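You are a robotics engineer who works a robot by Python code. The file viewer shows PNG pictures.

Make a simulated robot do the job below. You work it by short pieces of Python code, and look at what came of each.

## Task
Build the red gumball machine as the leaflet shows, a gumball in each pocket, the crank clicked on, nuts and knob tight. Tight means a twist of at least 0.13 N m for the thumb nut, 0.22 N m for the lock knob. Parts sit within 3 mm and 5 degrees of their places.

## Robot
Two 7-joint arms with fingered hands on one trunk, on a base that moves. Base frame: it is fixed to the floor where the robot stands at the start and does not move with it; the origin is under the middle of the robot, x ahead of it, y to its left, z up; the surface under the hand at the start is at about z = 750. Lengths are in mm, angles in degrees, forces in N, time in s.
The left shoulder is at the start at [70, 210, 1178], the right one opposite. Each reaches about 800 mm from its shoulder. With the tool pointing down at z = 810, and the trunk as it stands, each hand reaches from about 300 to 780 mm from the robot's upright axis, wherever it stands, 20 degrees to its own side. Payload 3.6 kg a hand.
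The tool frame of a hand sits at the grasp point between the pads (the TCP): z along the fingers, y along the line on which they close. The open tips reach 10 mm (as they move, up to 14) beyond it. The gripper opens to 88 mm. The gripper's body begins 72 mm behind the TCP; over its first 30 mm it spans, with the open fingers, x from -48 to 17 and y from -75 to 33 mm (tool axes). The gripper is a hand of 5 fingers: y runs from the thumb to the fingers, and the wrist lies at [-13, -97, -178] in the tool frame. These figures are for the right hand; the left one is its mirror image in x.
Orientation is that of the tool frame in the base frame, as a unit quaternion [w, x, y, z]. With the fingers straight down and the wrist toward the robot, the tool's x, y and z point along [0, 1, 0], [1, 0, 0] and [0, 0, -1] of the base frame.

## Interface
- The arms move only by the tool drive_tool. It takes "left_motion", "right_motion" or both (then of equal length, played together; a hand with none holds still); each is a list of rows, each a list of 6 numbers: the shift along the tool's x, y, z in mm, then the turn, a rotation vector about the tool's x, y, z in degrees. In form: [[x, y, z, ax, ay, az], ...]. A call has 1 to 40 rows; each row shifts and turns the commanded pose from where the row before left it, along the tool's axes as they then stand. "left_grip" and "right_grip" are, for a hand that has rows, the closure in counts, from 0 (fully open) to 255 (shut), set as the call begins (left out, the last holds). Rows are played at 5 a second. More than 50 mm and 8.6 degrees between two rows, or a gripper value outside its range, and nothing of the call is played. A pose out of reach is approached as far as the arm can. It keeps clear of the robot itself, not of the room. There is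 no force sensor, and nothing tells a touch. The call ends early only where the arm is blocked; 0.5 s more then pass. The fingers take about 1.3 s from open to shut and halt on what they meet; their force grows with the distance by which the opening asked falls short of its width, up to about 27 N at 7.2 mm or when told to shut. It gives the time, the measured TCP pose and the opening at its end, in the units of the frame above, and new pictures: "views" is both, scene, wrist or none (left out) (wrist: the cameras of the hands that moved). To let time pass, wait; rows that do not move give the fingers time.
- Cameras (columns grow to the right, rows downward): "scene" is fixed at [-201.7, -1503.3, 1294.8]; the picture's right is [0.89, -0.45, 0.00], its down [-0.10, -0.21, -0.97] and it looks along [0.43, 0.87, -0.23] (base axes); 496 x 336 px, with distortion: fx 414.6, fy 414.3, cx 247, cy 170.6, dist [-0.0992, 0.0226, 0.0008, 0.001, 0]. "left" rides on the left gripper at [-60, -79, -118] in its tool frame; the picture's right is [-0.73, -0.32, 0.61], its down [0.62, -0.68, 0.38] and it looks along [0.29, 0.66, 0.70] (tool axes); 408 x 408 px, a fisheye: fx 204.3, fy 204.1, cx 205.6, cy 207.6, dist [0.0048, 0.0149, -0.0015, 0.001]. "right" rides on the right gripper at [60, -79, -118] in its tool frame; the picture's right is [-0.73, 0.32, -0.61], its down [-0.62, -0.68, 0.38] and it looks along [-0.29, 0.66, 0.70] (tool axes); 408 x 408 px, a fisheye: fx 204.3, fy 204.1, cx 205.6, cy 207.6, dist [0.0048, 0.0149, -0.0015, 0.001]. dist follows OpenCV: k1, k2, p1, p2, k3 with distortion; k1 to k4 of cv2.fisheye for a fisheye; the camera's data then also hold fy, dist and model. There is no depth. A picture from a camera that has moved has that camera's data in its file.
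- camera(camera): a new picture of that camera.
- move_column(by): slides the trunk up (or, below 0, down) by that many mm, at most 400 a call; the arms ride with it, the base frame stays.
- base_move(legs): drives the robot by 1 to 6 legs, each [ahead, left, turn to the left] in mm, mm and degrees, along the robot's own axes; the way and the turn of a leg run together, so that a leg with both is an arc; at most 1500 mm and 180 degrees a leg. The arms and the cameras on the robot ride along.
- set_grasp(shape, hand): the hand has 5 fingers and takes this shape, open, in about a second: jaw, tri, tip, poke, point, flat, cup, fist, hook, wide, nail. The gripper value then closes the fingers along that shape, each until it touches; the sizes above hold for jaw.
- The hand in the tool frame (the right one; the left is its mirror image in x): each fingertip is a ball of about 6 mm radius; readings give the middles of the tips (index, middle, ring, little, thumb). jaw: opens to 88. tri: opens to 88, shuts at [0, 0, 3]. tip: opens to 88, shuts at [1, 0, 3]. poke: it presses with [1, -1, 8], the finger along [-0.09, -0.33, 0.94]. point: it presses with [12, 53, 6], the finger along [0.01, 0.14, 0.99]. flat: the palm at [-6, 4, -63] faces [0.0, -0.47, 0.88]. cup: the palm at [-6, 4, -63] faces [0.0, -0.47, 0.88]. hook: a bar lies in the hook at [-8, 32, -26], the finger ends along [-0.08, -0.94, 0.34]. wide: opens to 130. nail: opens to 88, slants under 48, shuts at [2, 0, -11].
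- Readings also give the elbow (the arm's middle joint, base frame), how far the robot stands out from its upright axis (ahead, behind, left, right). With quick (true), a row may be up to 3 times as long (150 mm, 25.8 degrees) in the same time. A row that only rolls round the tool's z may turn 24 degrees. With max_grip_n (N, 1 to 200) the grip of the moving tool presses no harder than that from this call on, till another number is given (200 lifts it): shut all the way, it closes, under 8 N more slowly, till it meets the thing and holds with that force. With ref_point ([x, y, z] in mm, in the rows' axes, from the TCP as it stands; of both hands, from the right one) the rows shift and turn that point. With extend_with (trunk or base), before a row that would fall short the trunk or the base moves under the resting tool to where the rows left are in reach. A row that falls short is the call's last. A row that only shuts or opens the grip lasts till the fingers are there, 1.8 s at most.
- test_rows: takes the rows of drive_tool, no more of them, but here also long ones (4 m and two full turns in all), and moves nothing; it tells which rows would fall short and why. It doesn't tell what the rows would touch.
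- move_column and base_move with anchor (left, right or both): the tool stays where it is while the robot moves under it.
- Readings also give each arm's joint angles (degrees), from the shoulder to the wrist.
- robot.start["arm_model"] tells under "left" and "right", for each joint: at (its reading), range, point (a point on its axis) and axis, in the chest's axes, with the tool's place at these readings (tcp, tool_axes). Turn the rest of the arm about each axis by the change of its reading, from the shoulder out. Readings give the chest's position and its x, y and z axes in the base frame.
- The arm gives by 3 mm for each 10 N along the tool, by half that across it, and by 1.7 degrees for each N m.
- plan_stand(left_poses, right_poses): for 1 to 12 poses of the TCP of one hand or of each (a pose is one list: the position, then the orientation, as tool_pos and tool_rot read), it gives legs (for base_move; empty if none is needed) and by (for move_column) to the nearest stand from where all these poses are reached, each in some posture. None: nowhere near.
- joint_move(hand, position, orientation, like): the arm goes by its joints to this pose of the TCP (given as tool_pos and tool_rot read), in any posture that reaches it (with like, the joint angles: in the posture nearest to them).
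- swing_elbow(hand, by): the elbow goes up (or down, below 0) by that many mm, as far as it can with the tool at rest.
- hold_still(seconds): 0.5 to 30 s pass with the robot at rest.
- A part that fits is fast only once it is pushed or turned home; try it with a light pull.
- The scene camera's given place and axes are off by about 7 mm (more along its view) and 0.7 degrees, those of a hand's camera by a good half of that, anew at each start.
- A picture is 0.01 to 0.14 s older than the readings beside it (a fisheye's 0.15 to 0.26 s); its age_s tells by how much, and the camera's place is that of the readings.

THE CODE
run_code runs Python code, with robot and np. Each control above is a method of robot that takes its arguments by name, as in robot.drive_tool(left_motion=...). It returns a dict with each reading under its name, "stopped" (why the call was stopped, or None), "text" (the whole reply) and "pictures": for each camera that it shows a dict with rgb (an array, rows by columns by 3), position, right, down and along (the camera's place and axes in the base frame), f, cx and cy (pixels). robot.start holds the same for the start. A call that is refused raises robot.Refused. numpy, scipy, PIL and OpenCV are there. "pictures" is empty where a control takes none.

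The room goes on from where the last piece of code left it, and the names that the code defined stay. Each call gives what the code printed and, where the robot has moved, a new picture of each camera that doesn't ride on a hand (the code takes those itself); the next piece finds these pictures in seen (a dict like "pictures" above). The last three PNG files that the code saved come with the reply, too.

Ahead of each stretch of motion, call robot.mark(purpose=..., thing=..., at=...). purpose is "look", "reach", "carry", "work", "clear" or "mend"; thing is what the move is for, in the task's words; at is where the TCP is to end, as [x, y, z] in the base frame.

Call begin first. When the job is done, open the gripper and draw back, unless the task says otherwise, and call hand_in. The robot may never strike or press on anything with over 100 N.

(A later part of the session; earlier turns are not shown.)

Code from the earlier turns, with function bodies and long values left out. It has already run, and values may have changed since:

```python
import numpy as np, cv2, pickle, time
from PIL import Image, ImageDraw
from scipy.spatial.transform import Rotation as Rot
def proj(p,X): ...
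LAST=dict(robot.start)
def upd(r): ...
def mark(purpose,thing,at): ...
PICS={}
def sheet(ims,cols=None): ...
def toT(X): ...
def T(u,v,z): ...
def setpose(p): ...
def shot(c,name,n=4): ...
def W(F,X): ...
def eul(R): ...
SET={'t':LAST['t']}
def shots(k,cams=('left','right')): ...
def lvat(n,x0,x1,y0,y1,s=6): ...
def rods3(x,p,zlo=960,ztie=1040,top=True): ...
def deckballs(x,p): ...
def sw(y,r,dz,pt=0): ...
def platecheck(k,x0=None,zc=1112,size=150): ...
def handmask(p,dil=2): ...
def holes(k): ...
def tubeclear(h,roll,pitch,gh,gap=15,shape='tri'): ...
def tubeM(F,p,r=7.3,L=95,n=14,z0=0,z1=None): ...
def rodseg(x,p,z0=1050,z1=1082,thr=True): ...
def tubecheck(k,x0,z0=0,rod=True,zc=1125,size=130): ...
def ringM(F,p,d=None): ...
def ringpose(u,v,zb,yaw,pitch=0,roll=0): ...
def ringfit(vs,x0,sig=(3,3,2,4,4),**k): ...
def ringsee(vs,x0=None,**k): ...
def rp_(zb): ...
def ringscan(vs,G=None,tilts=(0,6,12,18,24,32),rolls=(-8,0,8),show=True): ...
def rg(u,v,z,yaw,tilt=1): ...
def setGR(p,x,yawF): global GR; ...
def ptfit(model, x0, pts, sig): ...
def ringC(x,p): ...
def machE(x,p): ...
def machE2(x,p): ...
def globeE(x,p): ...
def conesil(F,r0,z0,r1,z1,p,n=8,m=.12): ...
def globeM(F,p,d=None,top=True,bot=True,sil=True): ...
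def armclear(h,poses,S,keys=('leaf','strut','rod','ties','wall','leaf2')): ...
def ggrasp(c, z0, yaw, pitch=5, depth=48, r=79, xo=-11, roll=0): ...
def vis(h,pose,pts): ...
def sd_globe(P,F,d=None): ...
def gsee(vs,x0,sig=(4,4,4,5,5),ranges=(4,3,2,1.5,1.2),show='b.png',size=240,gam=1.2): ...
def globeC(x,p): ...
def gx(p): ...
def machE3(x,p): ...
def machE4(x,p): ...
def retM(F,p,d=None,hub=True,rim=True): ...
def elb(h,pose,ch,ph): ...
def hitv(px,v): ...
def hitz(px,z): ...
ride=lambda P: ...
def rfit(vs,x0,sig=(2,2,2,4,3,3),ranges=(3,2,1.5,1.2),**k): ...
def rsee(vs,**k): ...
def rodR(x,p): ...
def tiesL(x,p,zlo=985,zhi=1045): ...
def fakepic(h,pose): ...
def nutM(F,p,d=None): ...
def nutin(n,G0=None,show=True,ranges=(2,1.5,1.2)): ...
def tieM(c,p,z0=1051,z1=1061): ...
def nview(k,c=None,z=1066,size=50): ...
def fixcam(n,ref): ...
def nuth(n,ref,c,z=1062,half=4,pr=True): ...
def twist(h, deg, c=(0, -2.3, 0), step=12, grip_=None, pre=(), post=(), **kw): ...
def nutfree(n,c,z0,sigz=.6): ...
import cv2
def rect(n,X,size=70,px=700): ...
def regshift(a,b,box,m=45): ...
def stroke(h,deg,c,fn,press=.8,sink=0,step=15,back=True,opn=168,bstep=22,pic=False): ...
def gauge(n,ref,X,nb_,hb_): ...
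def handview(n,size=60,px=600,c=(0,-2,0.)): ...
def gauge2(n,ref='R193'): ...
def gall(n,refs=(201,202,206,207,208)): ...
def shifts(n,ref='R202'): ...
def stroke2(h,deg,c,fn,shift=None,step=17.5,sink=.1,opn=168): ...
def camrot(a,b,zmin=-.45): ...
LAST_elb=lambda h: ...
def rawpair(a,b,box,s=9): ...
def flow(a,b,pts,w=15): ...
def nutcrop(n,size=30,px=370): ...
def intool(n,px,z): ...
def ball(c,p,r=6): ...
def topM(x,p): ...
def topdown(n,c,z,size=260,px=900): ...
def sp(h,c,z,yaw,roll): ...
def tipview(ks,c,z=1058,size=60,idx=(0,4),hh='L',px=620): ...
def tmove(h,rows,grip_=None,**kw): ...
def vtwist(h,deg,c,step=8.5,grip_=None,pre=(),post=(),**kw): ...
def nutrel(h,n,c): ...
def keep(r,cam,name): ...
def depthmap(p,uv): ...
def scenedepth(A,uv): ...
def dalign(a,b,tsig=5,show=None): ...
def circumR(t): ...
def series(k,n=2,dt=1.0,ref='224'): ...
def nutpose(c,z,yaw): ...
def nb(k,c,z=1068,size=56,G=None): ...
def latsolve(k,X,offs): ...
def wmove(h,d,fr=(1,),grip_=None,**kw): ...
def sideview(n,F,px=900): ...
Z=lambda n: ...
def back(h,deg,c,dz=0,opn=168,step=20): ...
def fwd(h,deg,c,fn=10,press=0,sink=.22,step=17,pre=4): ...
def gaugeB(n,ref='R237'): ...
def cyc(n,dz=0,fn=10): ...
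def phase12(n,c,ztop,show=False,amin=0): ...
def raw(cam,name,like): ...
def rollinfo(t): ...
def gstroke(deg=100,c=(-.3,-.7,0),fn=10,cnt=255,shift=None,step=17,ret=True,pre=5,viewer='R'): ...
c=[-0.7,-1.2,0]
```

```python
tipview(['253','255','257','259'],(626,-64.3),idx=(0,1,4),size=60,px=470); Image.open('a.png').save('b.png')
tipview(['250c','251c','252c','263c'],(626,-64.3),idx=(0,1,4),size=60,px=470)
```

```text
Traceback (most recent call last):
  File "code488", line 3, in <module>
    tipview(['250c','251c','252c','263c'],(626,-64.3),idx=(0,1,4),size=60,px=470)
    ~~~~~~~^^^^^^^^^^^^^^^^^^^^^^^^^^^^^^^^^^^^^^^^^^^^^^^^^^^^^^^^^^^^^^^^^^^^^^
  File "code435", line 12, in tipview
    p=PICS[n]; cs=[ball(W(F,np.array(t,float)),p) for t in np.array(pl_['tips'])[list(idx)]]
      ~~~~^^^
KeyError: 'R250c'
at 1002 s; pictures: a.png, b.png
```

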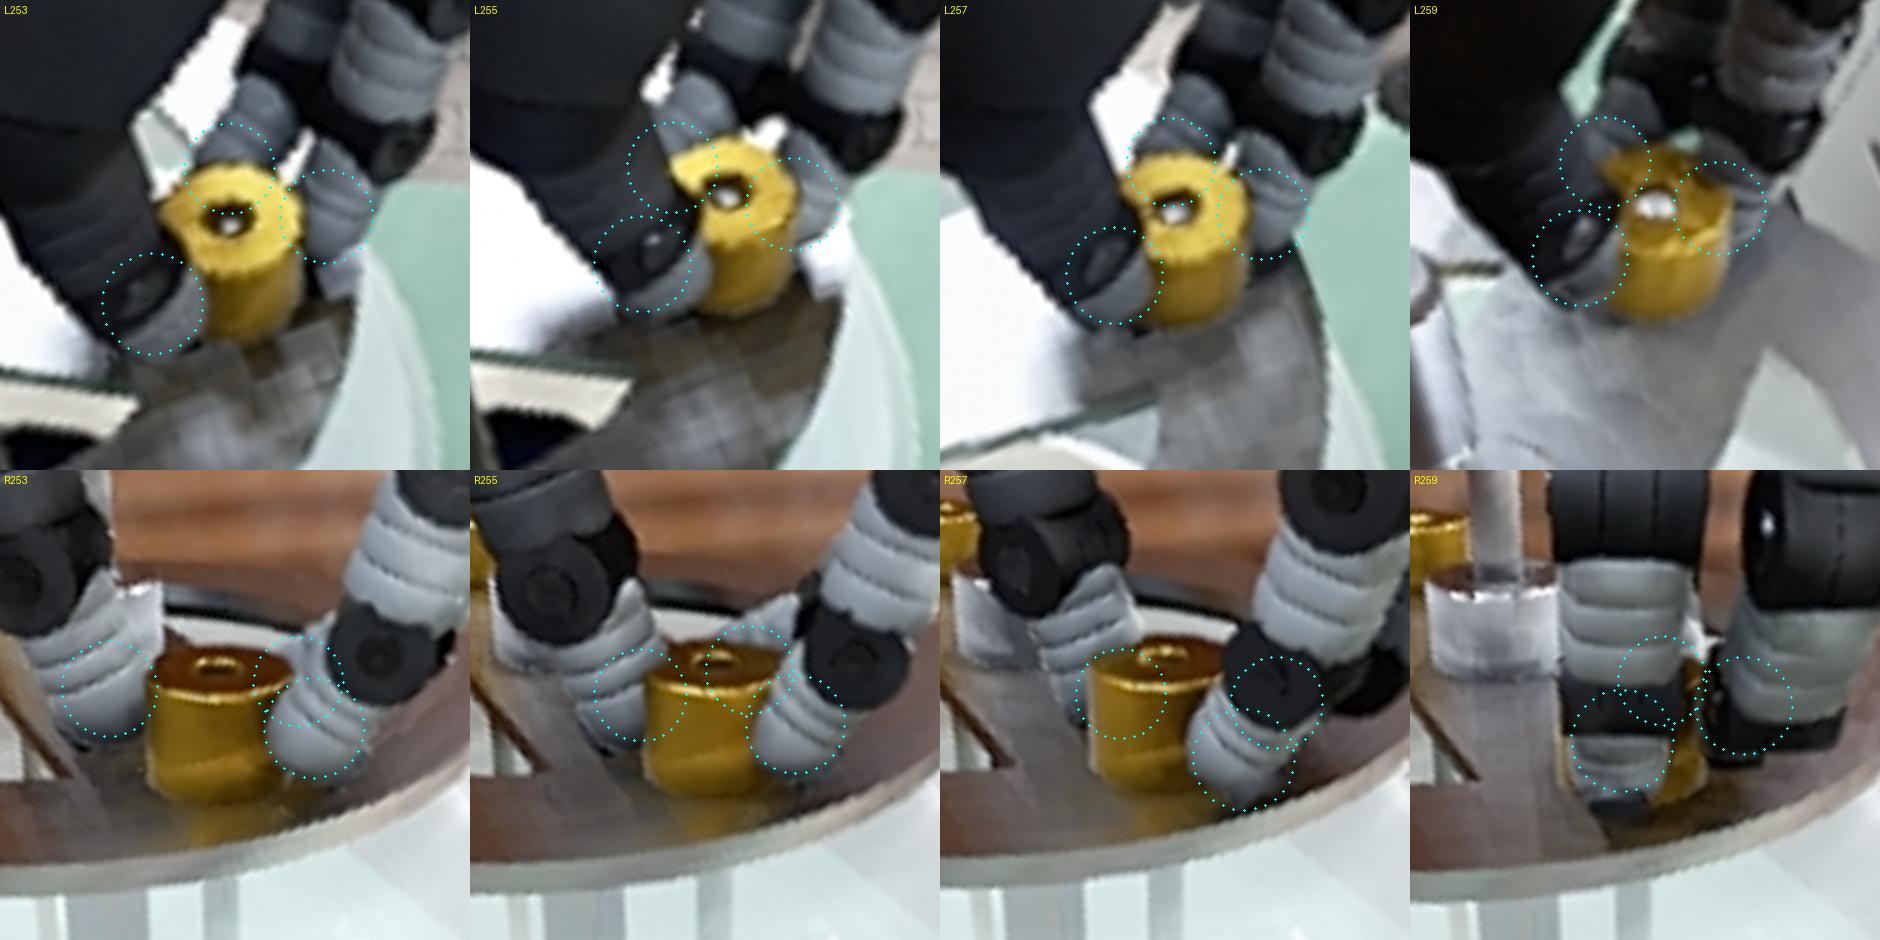

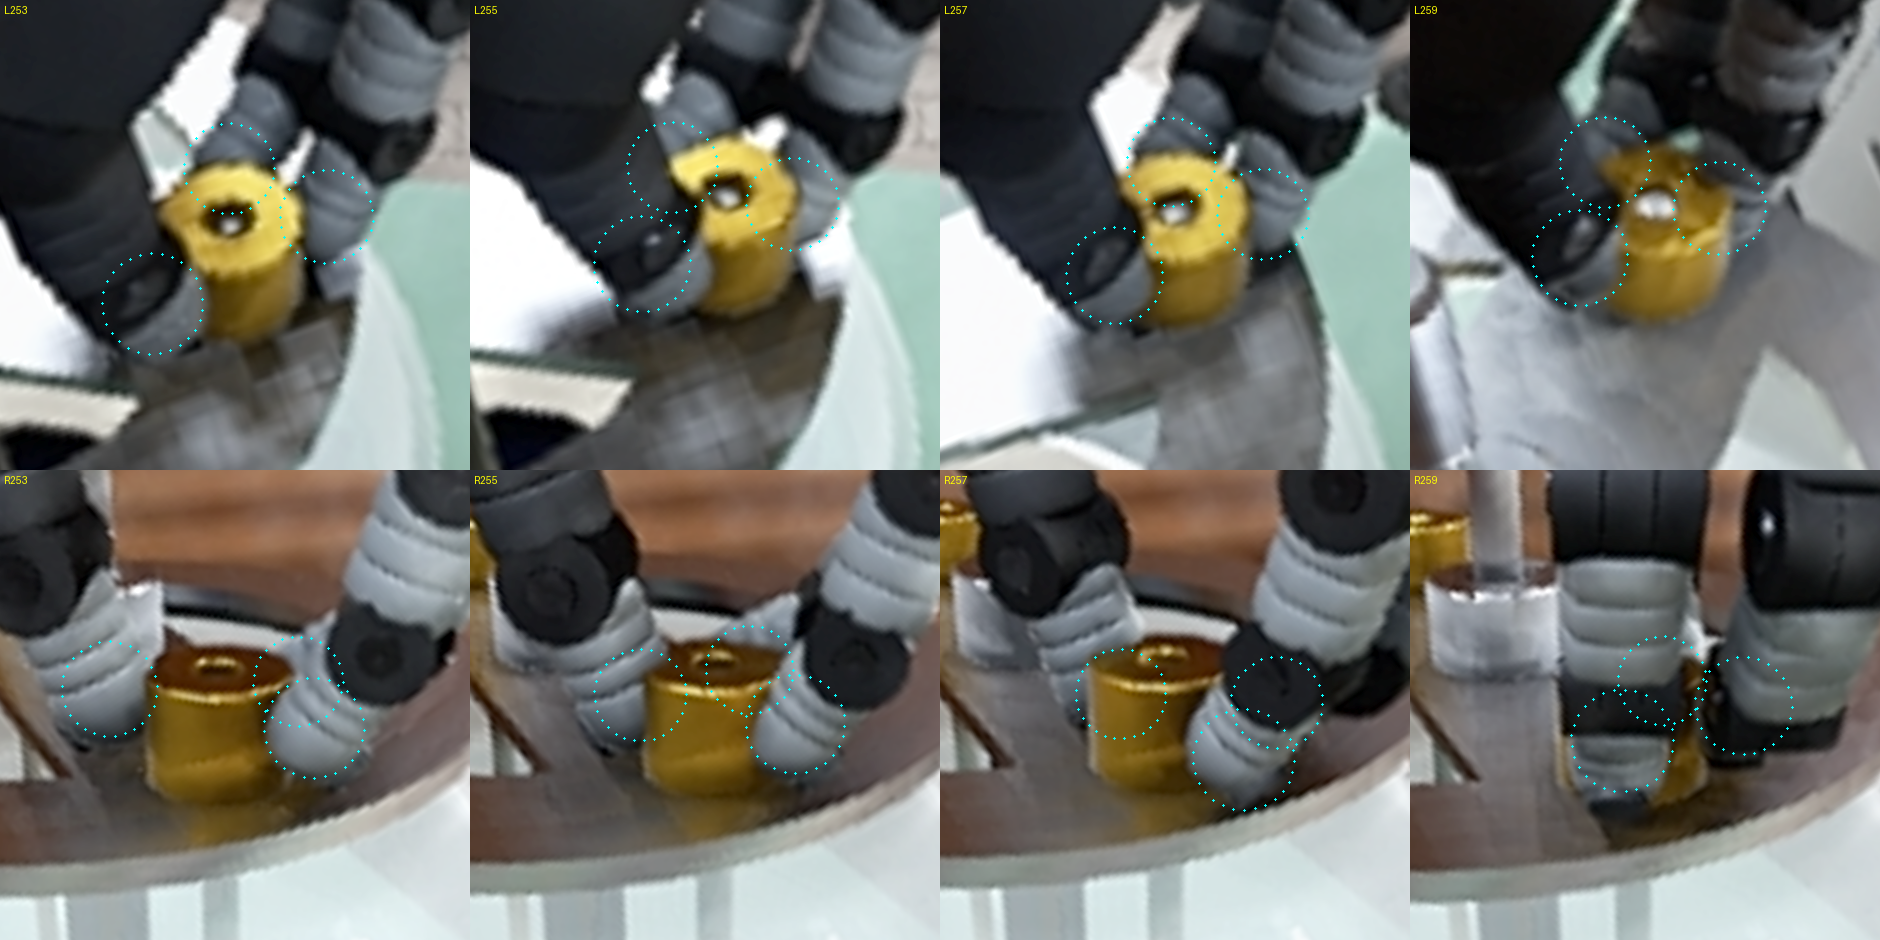

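```python
for i in range(3):
    r=upd(robot.hold_still(seconds=0.5)); print(r['t'],np.array(r['left_fingertips'])[[0,1,4]].tolist(),r['left_finger_gap'],r['left_tool_pos'])
ims=[]
for i in range(4):
    shot('right','Rx%d'%i); ims.append(rect('Rx%d'%i,T(626,-64.3,1058),50,470)); print(PICS['Rx%d'%i].get('age_s'))
sheet([Image.fromarray(np.asarray(i)) for i in ims]).save('a.png')
```

```text
1002.1 [[-7.1, 11.2, 2.8], [8.1, 7.0, 2.3], [1.5, -13.6, 1.9]] 11.3 [613.3, 149.3, 1061.8]
1002.6 [[-5.8, 10.6, 3.2], [8.1, 7.0, 2.3], [0.6, -12.1, 1.8]] 10.8 [613.2, 149.3, 1061.9]
1003.1 [[-5.8, 10.6, 3.2], [8.1, 7.0, 2.3], [0.6, -12.1, 1.8]] 10.7 [613.2, 149.3, 1061.9]
0.204
0.204
0.204
0.204
at 1003 s; pictures: scene, a.png
```

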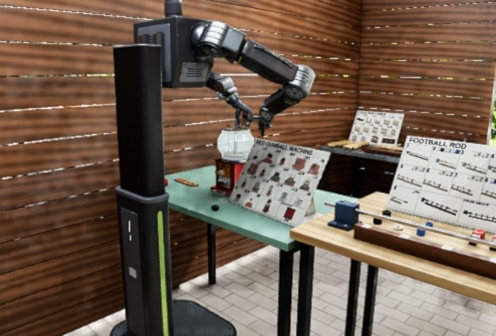

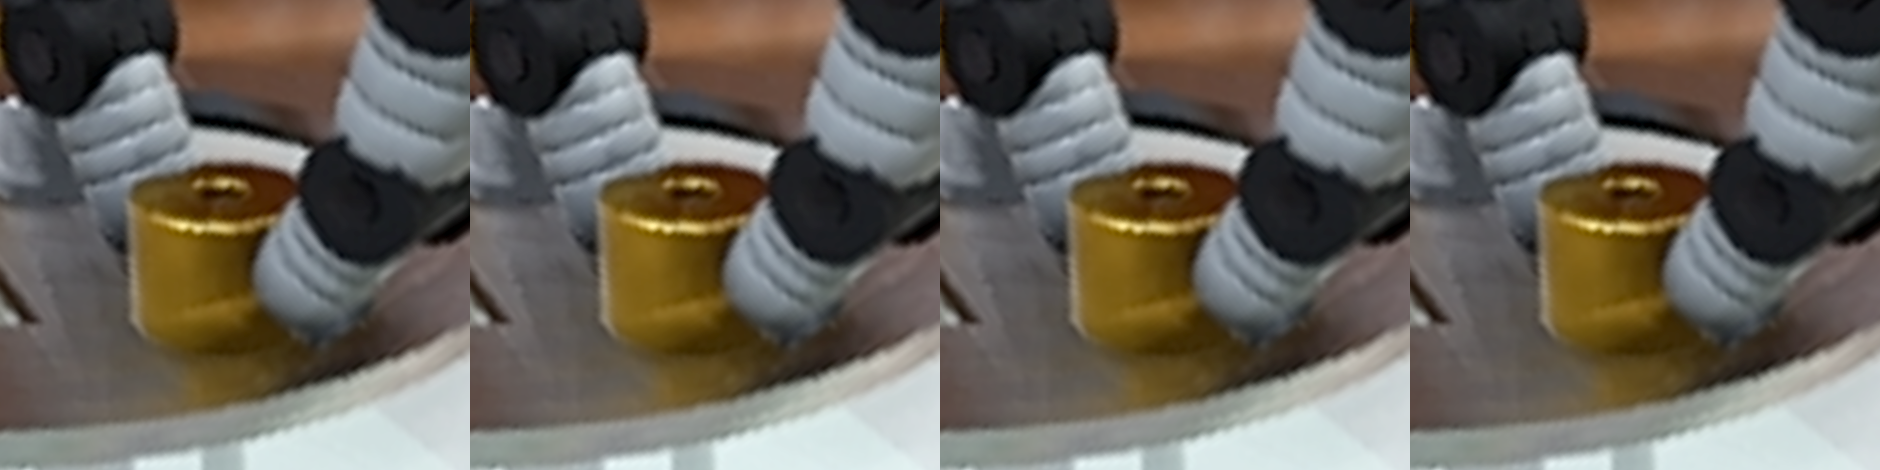

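```python
shots(267)
def handcrop(ns,px=470,w=44,cols=4,Xt=(-.5,-1,0)):
    p0=PICS[ns[0]]; uv=proj(p0,W(p0['toolb'],np.array(Xt,float))[None])[0]; out=[]
    for n in ns:
        im=np.ascontiguousarray(PICS[n]['rgb']); s=px/(2*w)
        M=np.array([[s,0,px/2-s*uv[0]],[0,s,px/2-s*uv[1]]]); a=cv2.warpAffine(im,M,(px,px),flags=cv2.INTER_CUBIC)
        a=(255*(a/255.)**.7).astype(np.uint8)
        for g in range(0,px,px//10): a[g,::6]=(0,255,255); a[::6,g]=(0,255,255)
        cv2.putText(a,n,(5,18),0,.6,(255,0,255),1); out.append(Image.fromarray(a))
    return sheet(out,cols)
handcrop(['L263','L264','L265','L266','L267','L250c'],px=620,w=36,cols=3).save('a.png')
```

```text
at 1004 s; pictures: scene, a.png
```

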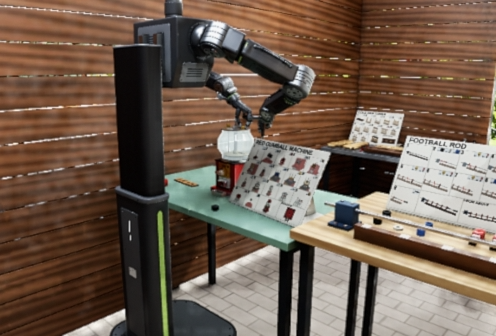

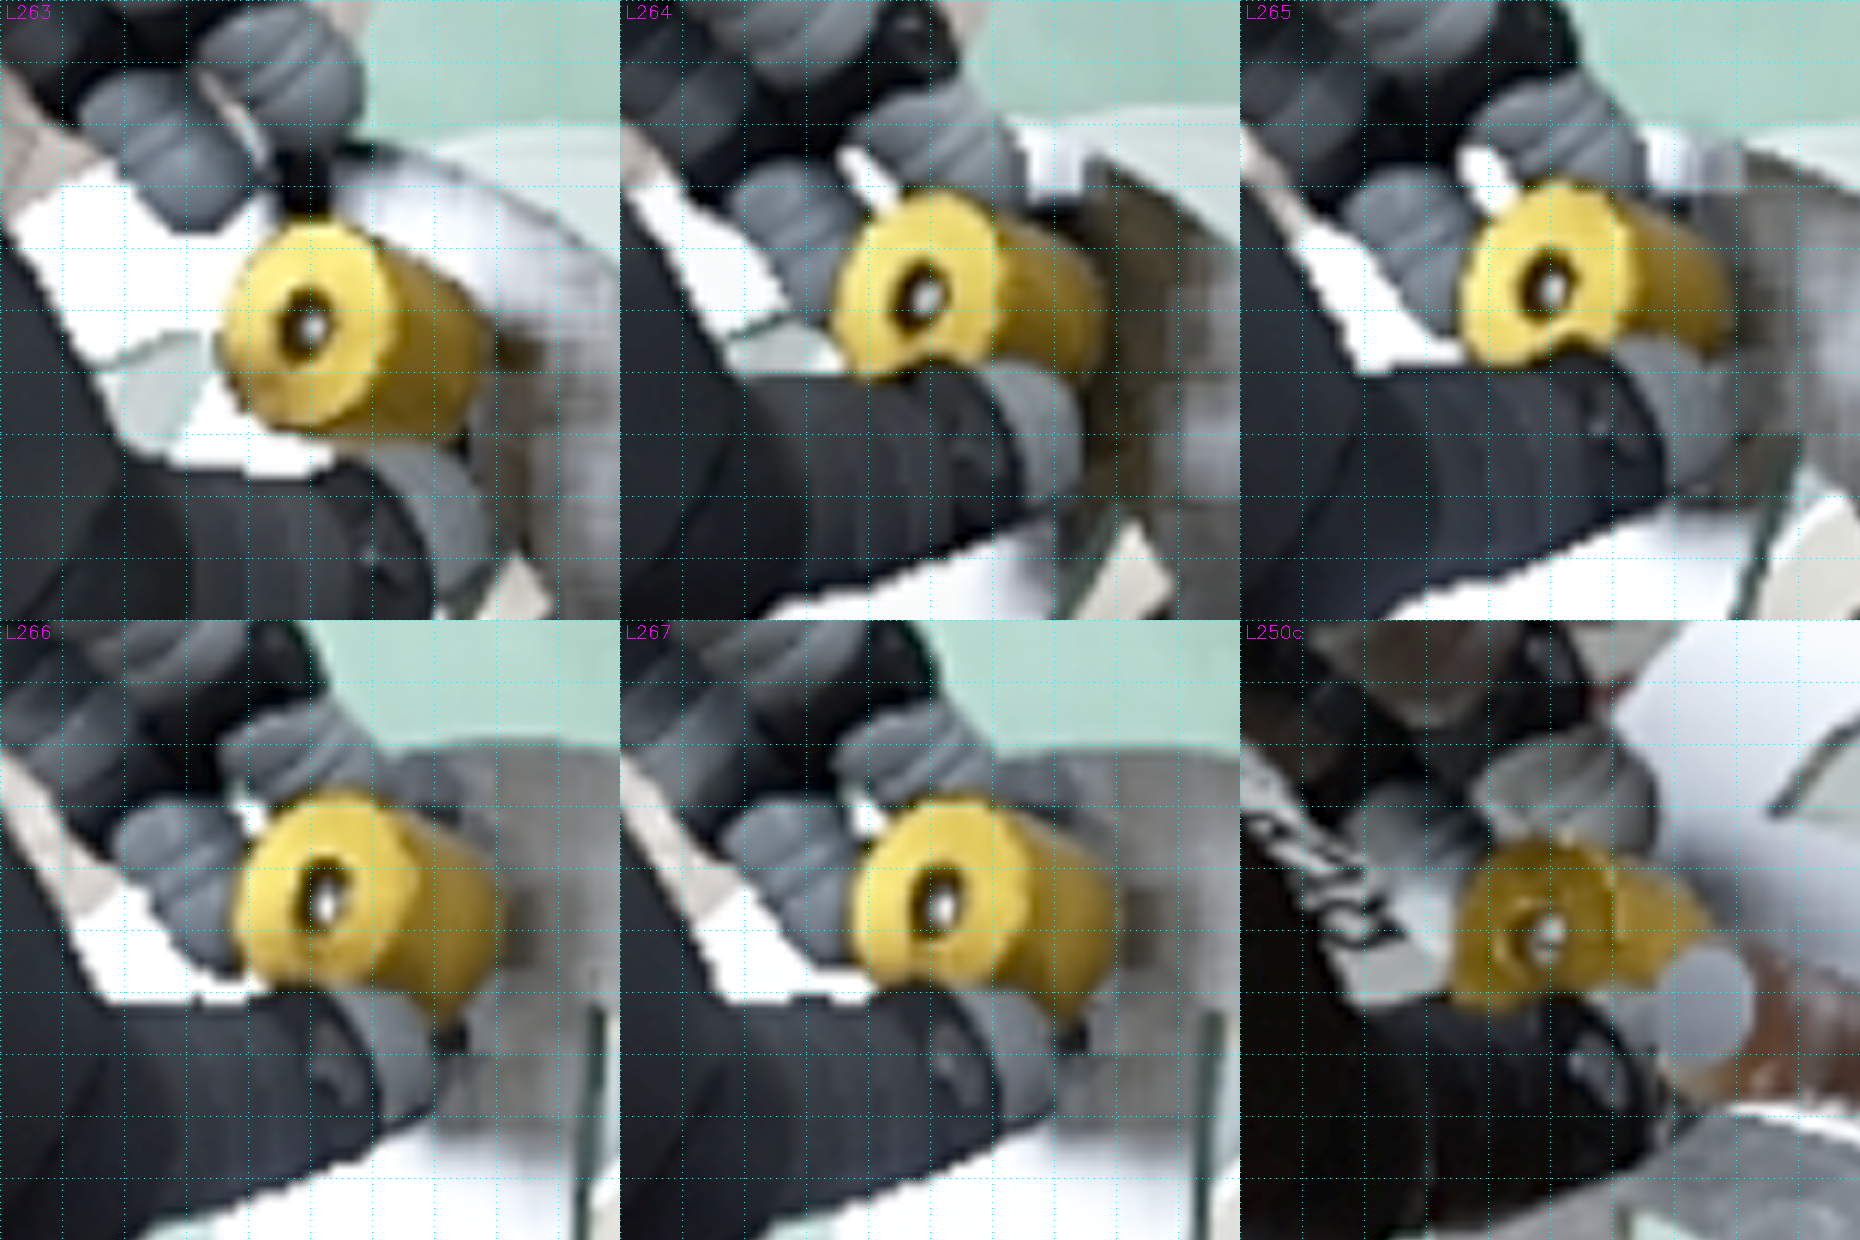

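```python
dalign('R263','R264'); dalign('L263','L264'); dalign('R266','R267'); dalign('L266','L267')
def fixcrop(ns,X,px=470,w=30,cols=4):
    p0=PICS[ns[0]]; uv=proj(p0,np.array(X,float)[None])[0]; out=[]
    for n in ns:
        im=np.ascontiguousarray(PICS[n]['rgb']); s=px/(2*w)
        M=np.array([[s,0,px/2-s*uv[0]],[0,s,px/2-s*uv[1]]]); a=cv2.warpAffine(im,M,(px,px),flags=cv2.INTER_CUBIC)
        a=(255*(a/255.)**.7).astype(np.uint8)
        for g in range(0,px,px//10): a[g,::6]=(0,255,255); a[::6,g]=(0,255,255)
        cv2.putText(a,n,(5,18),0,.6,(255,0,255),1); out.append(Image.fromarray(a))
    return sheet(out,cols)
fixcrop(['R263','R264','R265','R266','R253','R255'],T(626,-64.3,1056),620,45,3).save('a.png')
```

```text
R263 R264 rot [-0.039  0.006  0.004] tr [-0.1  0.6  0.1] 13044 sd [0.009 0.004 0.004 0.016 0.016 0.032]
L263 L264 rot [0.085 0.011 0.007] tr [-1.4  1.3 -0.5] 6150 sd [0.032 0.015 0.022 0.113 0.257 0.313]
R266 R267 rot [ 0.007 -0.003  0.001] tr [-0.2 -0.1  0.1] 15293 sd [0.007 0.003 0.003 0.016 0.013 0.033]
L266 L267 rot [-0.01   0.022 -0.085] tr [-0.3 -0.1  0.2] 11380 sd [0.008 0.019 0.01  0.105 0.067 0.116]
at 1004 s; pictures: a.png
```

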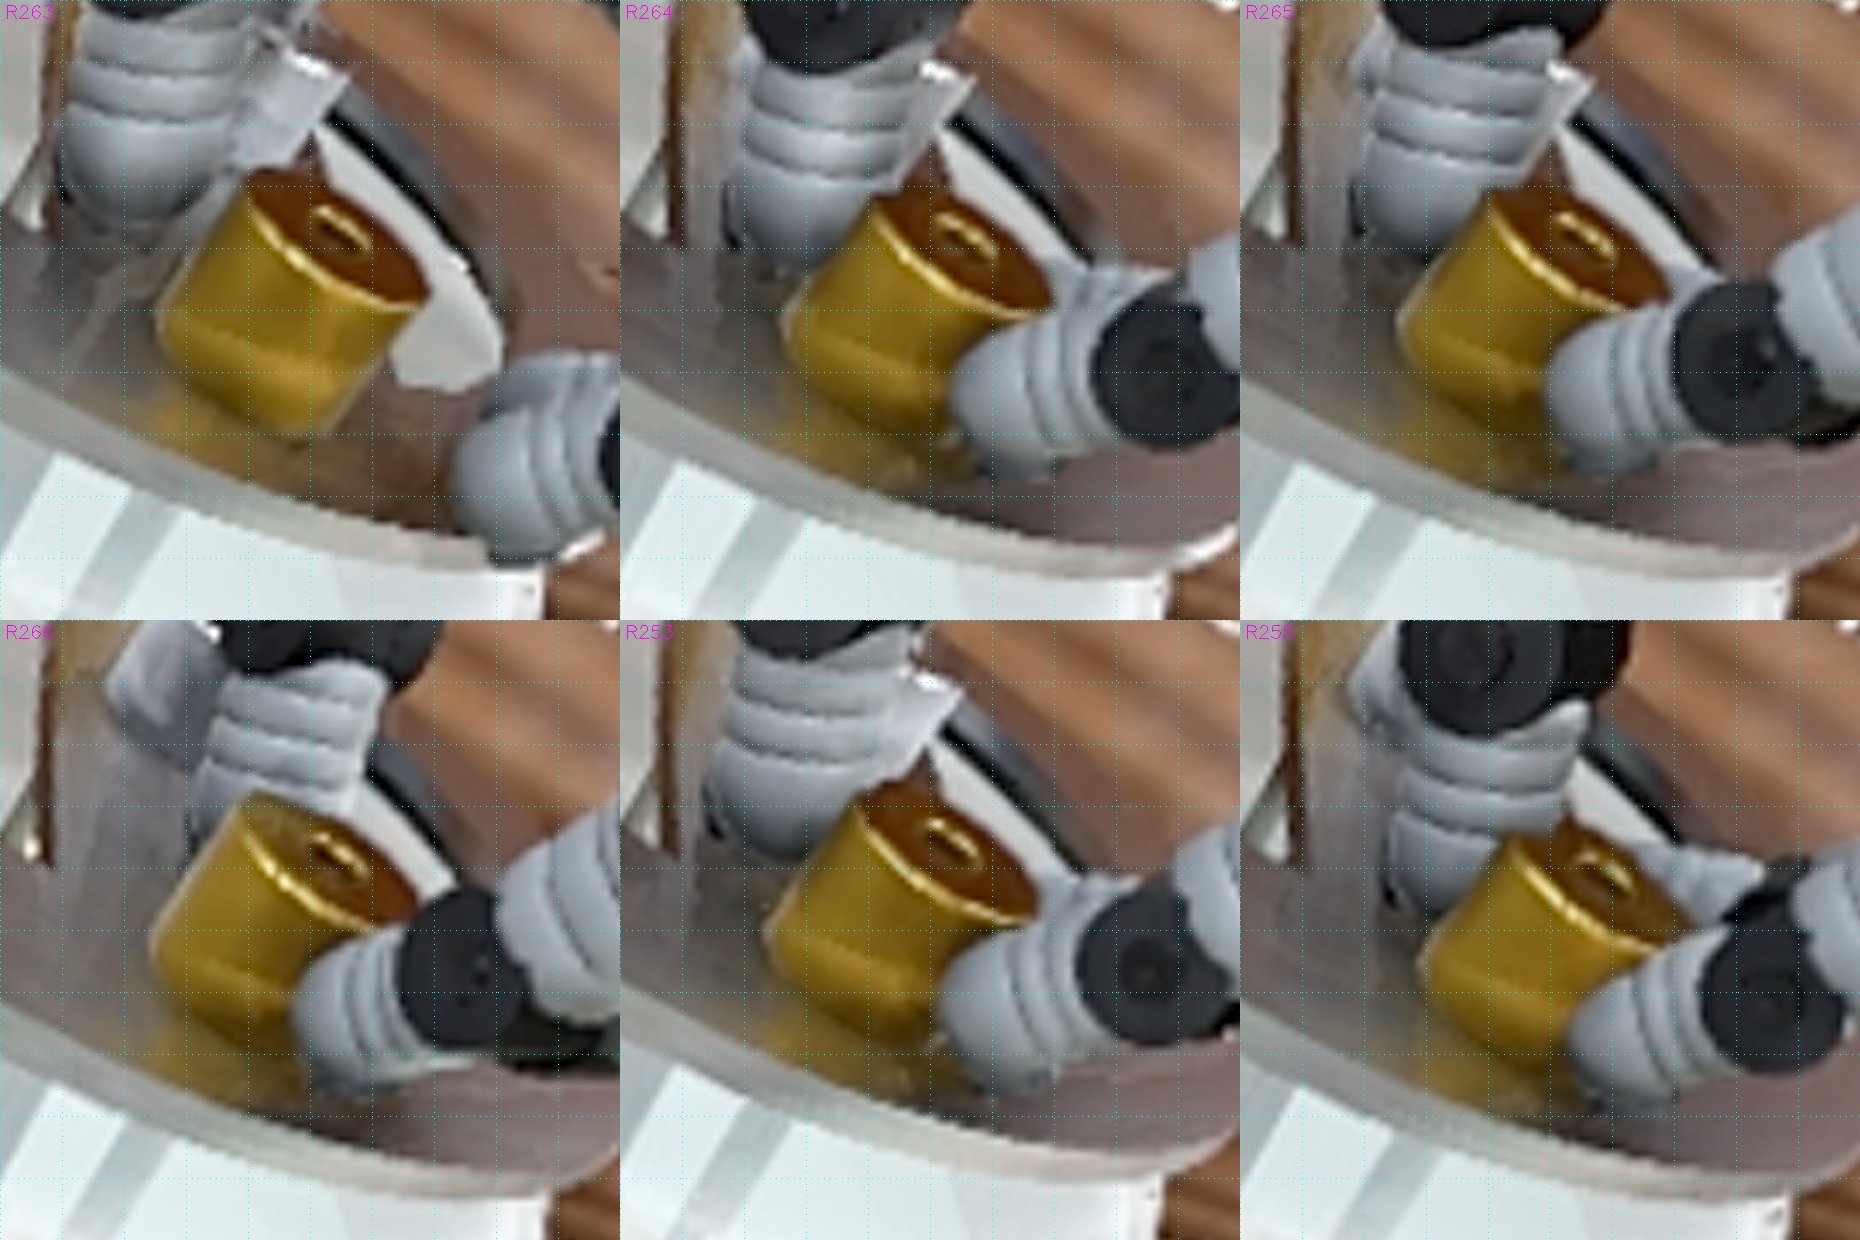

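```python
tmove('left',Z(1),168); shots(268)
for k in (266,267):
    dalign('L268','L%d'%k); dalign('R268','R%d'%k)
```

```text
left eul [-60.2  -0.2   0.4] err tool [ 0.7  2.8 -5.2] rot [ 0.35 -0.22  0.21] gap 30.5 t 1005.3 [  80.   38. -109.  112.   54.  -36.   29.] 
   tips [[-7.0, 21.5, 2.5], [8.4, 19.5, 3.3], [0.3, -21.2, 1.7]]
L268 L266 rot [-0.047 -0.045  0.106] tr [ 1.   1.2 -0.1] 11293 sd [0.009 0.02  0.011 0.107 0.066 0.125]
R268 R266 rot [-0.037  0.008 -0.001] tr [ 0.2  0.7 -0. ] 14902 sd [0.007 0.003 0.004 0.015 0.014 0.03 ]
L268 L267 rot [-0.056 -0.028  0.025] tr [0.7 1.1 0.2] 11293 sd [0.008 0.019 0.01  0.106 0.068 0.117]
R268 R267 rot [-0.03   0.005  0.001] tr [0.  0.7 0. ] 14902 sd [0.007 0.003 0.004 0.014 0.013 0.029]
at 1006 s; pictures: scene
```

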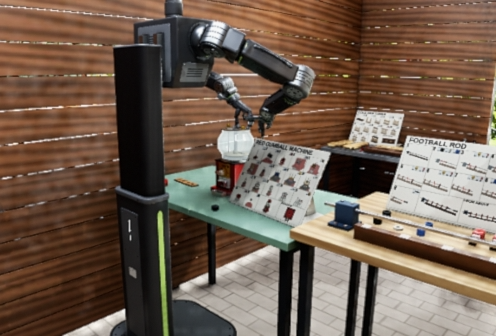

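```python
def series(k,waits=(.5,.5,.5,1.),hh='left'):
    ks=[]; t0=LAST['t']; L=hh[0].upper()
    for i,w in enumerate((0,)+tuple(waits)):
        if w: upd(robot.hold_still(seconds=w))
        n='%d%s'%(k,'abcdefghij'[i])
        shot(hh,L+n,1); o='right' if hh=='left' else 'left'; shot(o,o[0].upper()+n,1); PICS[L+n]['t']=LAST['t']-t0; ks.append(n)
    SET['t']=LAST['t']; return ks
import io,contextlib
def quiet(f,*a,**k):
    with contextlib.redirect_stdout(io.StringIO()): return f(*a,**k)
def readseries(ks,ref,hh='left'):
    L=hh[0].upper(); O='R' if L=='L' else 'L'
    for n in ks:
        if n==ref: continue
        a=quiet(dalign,L+ref,L+n); b=quiet(dalign,O+ref,O+n); Rt=PICS[L+ref]['toolb'][1]
        print(n,'t %.2f'%PICS[L+n].get('t',-1),'yaw %.3f other %.3f -> %.3f Nm'%(a[2],b[2],(a[2]-b[2])/1.7),'tilt',toT(a[:3])[:2].round(2),'tr tool',(Rt.T@a[3:]).round(1),'F tool',(Rt.T@b[3:]/.19).round(1),rollinfo(PICS[L+n]['tips'])[0])
c=[-0.7,-3,0]
ang=list(np.arange(-60,16,15)); 
mark('work','thumb nut',T(626,-64,1061))
tmove('left',[[0,0,0,0,0,-15]]*5,ref_point=c); ks=series(269); readseries(ks,ks[-1]); nutrel('left','L269e',(626,-64.3));
```

```text
left eul [14.7  0.3  0.3] err tool [-4.3  1.6 -4.5] rot [0.26 0.25 0.29] gap 30.9 t 1007.6 [  91.   16. -123.  115.   43.  -81.  128.] 
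   tips [[-7.0, 21.5, 2.5], [7.2, 21.6, 2.7], [0.3, -21.2, 1.7]]
Traceback (most recent call last):
  File "code494", line 7, in series
    shot(hh,L+n,1); o='right' if hh=='left' else 'left'; shot(o,o[0].upper()+n,1); PICS[L+n]['t']=LAST['t']-t0; ks.append(n)
    ~~~~^^^^^^^^^^
  File "code19", line 24, in shot
    p=_shot(c,name,n); setpose(p); return p
                       ~~~~~~~^^^
  File "code19", line 19, in setpose
    prep(p); t,R=campose(p,CORR[p['cam']],p['d']); p['position']=t; p['right'],p['down'],p['along']=R[:,0],R[:,1],R[:,2]
    ~~~~^^^
  File "code21", line 7, in prep
    if np.linalg.norm(t2-p['tool'][0])>4 or ang(R2,p['tool'][1])>.45: p['tool0']=(t2,R2); print(p['name'],'camera pose only')
                                            ~~~^^^^^^^^^^^^^^^^^
TypeError: 'list' object is not callable
at 1008 s; pictures: scene
```

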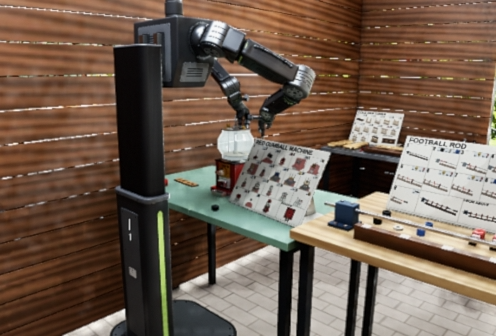

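```python
def ang(A,B): return float(np.degrees(np.linalg.norm(Rot.from_matrix(A.T@B).as_rotvec())))
pa=PICS.pop('L269a'); print(pa.get('age_s'),LAST['t'])
ks=series(269)
pa['name']='L269z'; PICS['L269z']=pa; setpose(pa); PICS['R269z']=PICS['R269a']
readseries(['269z']+ks,ks[-1]); nutrel('left','L269e',(626,-64.3));
```

```text
0.224 1007.6
269z t -1.00 yaw 1.212 other -0.001 -> 0.714 Nm tilt [-0.14  0.67] tr tool [-1.6 18.5  0.4] F tool [-3.2 -0.6 -0.7] nut [0.2 0.8] R 22.0 V -0 thumb -0
269a t 0.00 yaw 1.242 other -0.001 -> 0.731 Nm tilt [-0.11  0.65] tr tool [-1.9 18.7  0.5] F tool [-3.2 -0.6 -0.7] nut [0.2 0.8] R 22.0 V -0 thumb -0
269b t 0.50 yaw 0.285 other 0.003 -> 0.166 Nm tilt [-0.08  0.01] tr tool [-0.7  2.5 -0.7] F tool [-1.2 -0.8  0. ] nut [0.2 0.8] R 22.0 V -0 thumb -0
269c t 1.00 yaw -0.142 other 0.003 -> -0.085 Nm tilt [ 0.03 -0.11] tr tool [ 0.2 -2.3  0.3] F tool [-0.4 -0.1  0.1] nut [0.2 0.8] R 22.0 V -0 thumb -0
269d t 1.50 yaw -0.164 other 0.003 -> -0.098 Nm tilt [ 0.04 -0.1 ] tr tool [-0.2 -2.5  0.2] F tool [-0.6 -0.3  0. ] nut [0.2 0.8] R 22.0 V -0 thumb -0
nut [ 626.2  -64.9 1049.5] in tool [-0.5 -1.7 11.9]
tips above base 9.7, axis beyond tips 3.3, y -1.8
at 1010 s; pictures: scene
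```

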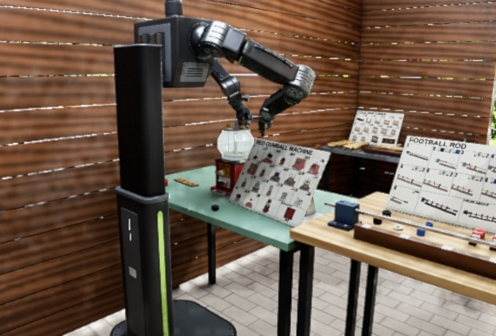

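```python
handcrop(['L269z','L269a','L269b','L269c','L269d','L269e'],px=400,w=36,cols=3).save('a.png')
def gray(n): return cv2.GaussianBlur(np.log(cv2.cvtColor(np.ascontiguousarray(PICS[n]['rgb']),cv2.COLOR_RGB2GRAY).astype(np.float32)+25),(0,0),.8)
ims=[Image.fromarray(PICS['L269e']['rgb']).resize((612,612))]+[Image.fromarray(np.clip(128+600*(gray(n)-gray('L269e')),0,255).astype(np.uint8)).convert('RGB').resize((612,612)) for n in ['L269z','L269a','L269b','L269c','L269d']]
sheet(ims,3).save('b.png')
for n in ks: print(n,PICS['L'+n].get('age_s'),toT(PICS['L'+n]['tool'][0]).round(1),eul(PICS['L'+n]['tool'][1]).round(2))
```

```text
269a 0.224 [ 628.8  -64.3 1061.1] [14.7   0.25  0.26]
269b 0.199 [ 628.7  -63.9 1060.9] [14.7   0.25  0.26]
269c 0.208 [ 628.6  -64.  1061.3] [14.7   0.25  0.26]
269d 0.216 [ 628.7  -64.1 1061.2] [14.7   0.25  0.26]
269e 0.213 [ 628.7  -64.  1061.2] [14.7   0.25  0.26]
at 1010 s; pictures: a.png, b.png
```

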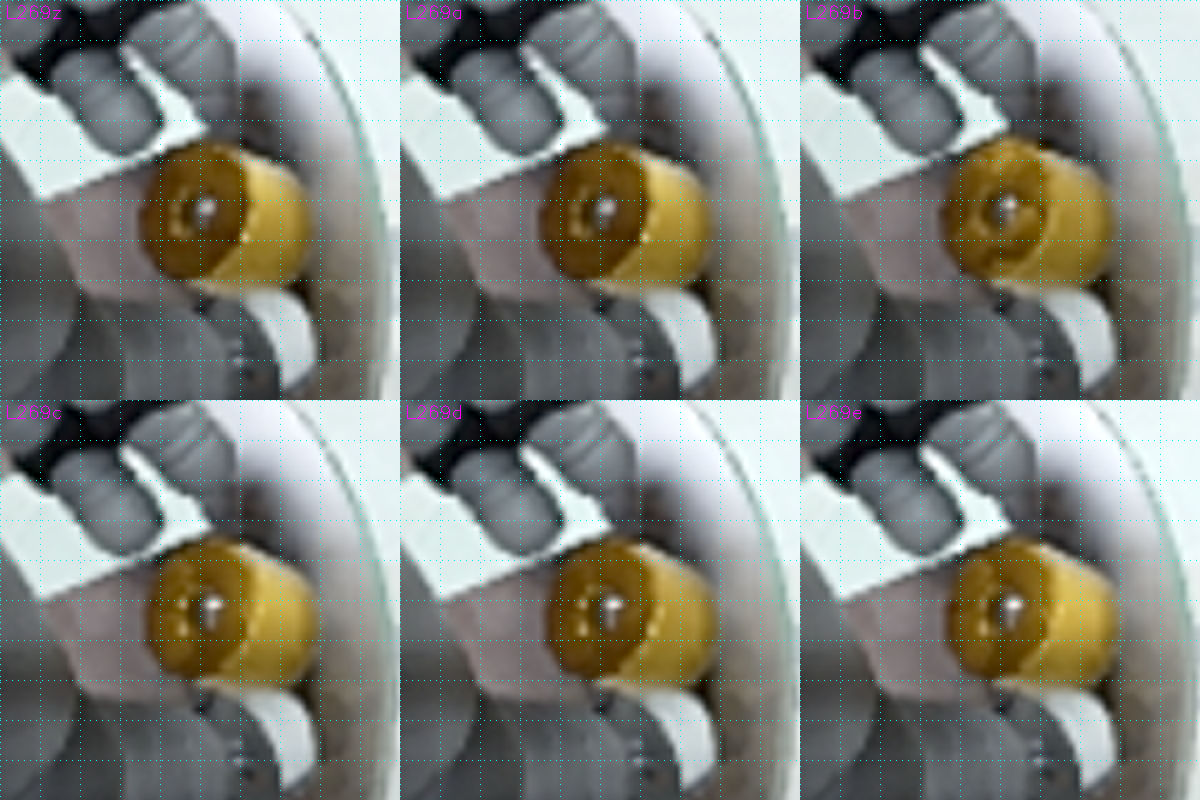

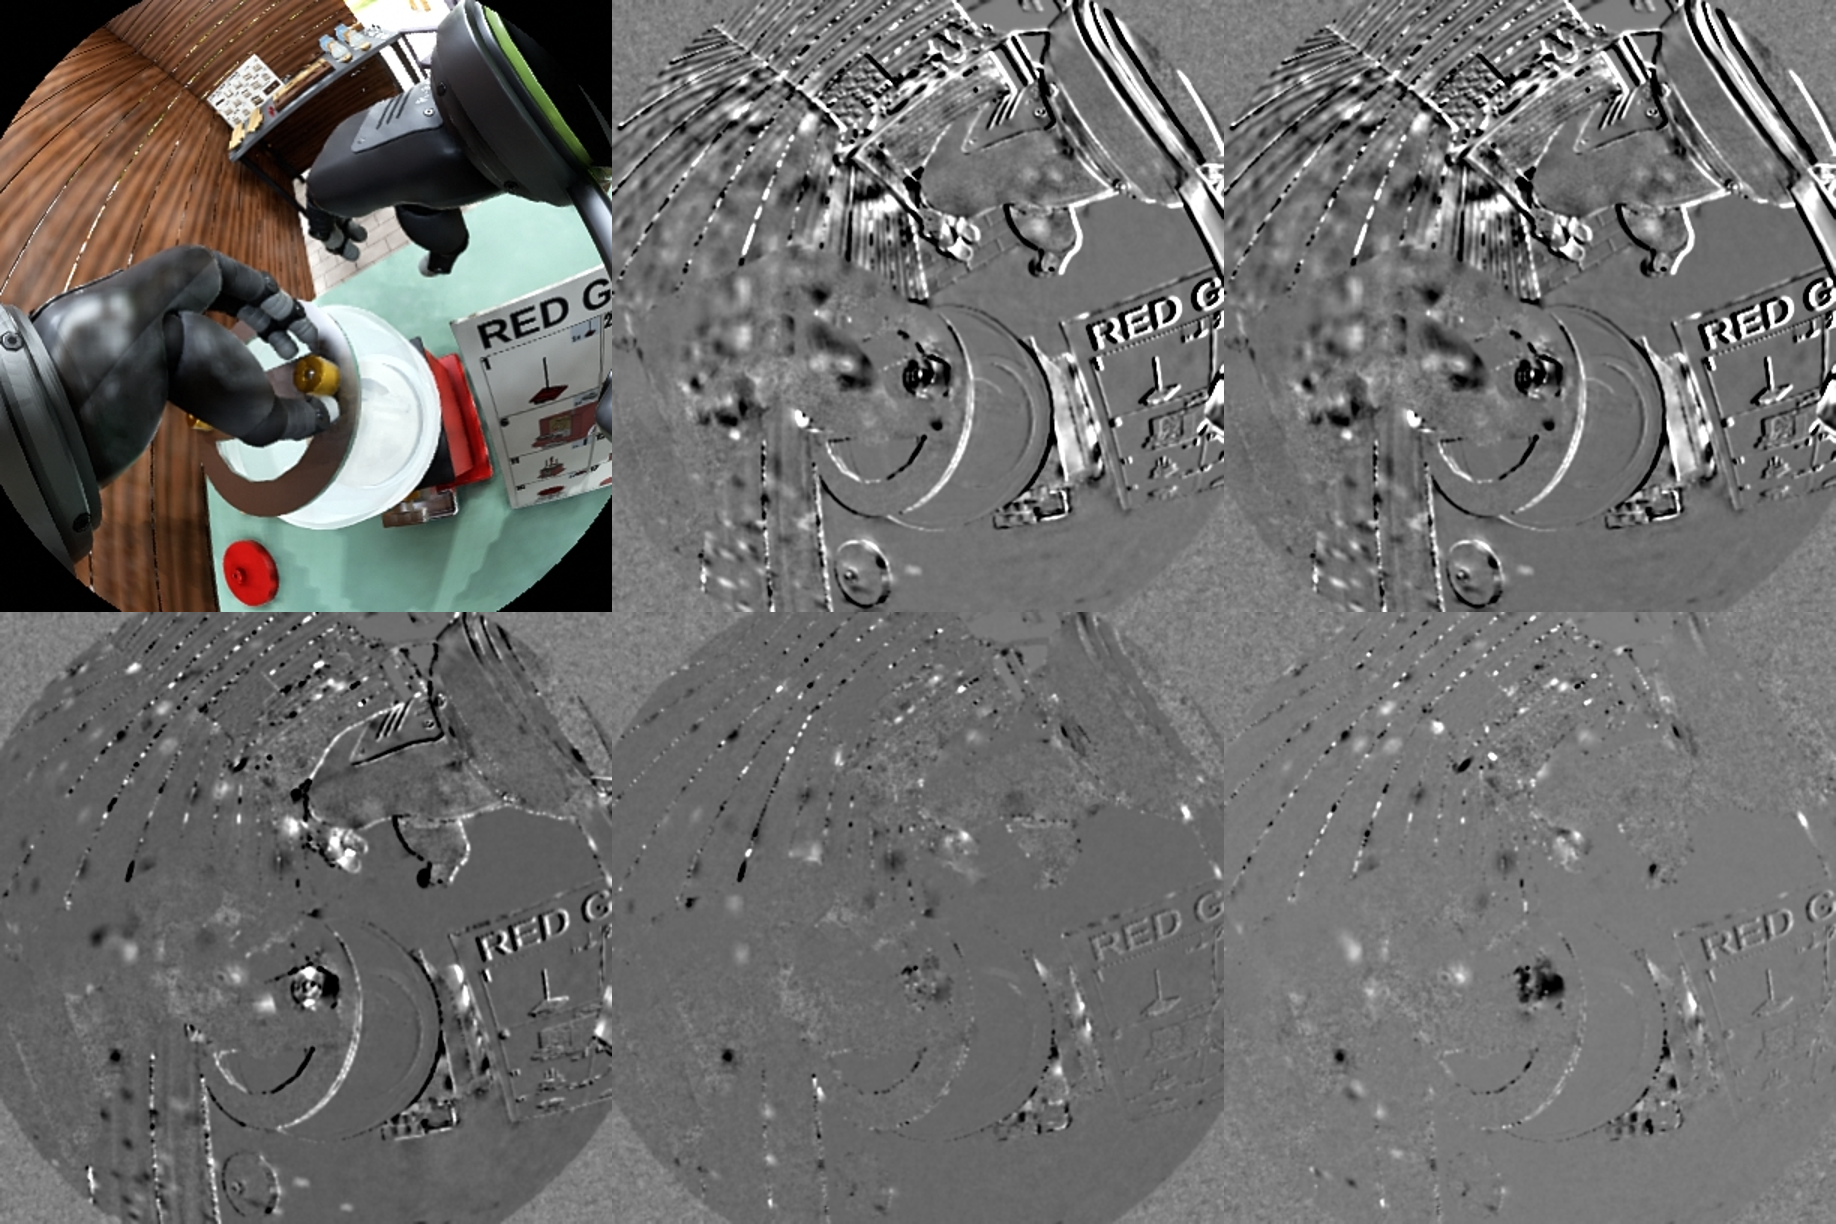

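```python
for n in ['L263','L264','L265','L266','L267','L268','L269c','L269d','L269e','L263o','L253','L254','L261','L262','R263','R268','R269e']:
    if n in PICS:
        try: print(n,eul(PICS[n]['toolb'][1])[0].round(1),phase12(n,(626,-64.6),1062.8))
        except Exception as e: print(n,e)
handcrop(['L263','L264','L265','L266','L267','L268'],px=620,w=20,cols=3,Xt=(-1,-1,-1)).save('a.png')
```

```text
L263 -30.2 (20.8, 0.078, 0.233, array([626.8, -64.3]))
L264 -30.1 (11.6, 0.092, 0.173, array([625.6, -64.1]))
L265 -44.8 (10.0, 0.227, 0.141, array([625.1, -65. ]))
L266 -60.2 (6.5, 0.194, 0.289, array([624.8, -65.1]))
L267 -60.3 (12.6, 0.065, 0.166, array([624.8, -64.7]))
L268 -60.3 (15.5, 0.098, 0.085, array([624.3, -64.7]))
L269c 14.7 (3.7, 0.144, 1.362, array([626.9, -40.9]))
L269d 14.7 (14.9, 0.035, 0.412, array([648.4, -54.6]))
L269e 14.7 (27.4, 0.397, 0.835, array([621.7, -72.3]))
L263o -130.3 (22.7, 0.125, 0.333, array([625.9, -66.8]))
L253 -30.5 (16.2, 0.167, 0.237, array([625.4, -64.3]))
L254 -30.4 (23.2, 0.176, 0.18, array([626.8, -64.2]))
L261 -130.2 (6.0, 0.164, 0.234, array([625.2, -66.5]))
L262 -30.0 (24.7, 0.027, 0.166, array([626.9, -64. ]))
R263 48.0 (14.4, 0.083, 0.129, array([625. , -62.5]))
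R268 48.0 (12.1, 0.066, 0.118, array([625.2, -62.4]))
R269e 48.0 (14.7, 0.18, 0.179, array([625.4, -62. ]))
at 1010 s; pictures: a.png
```

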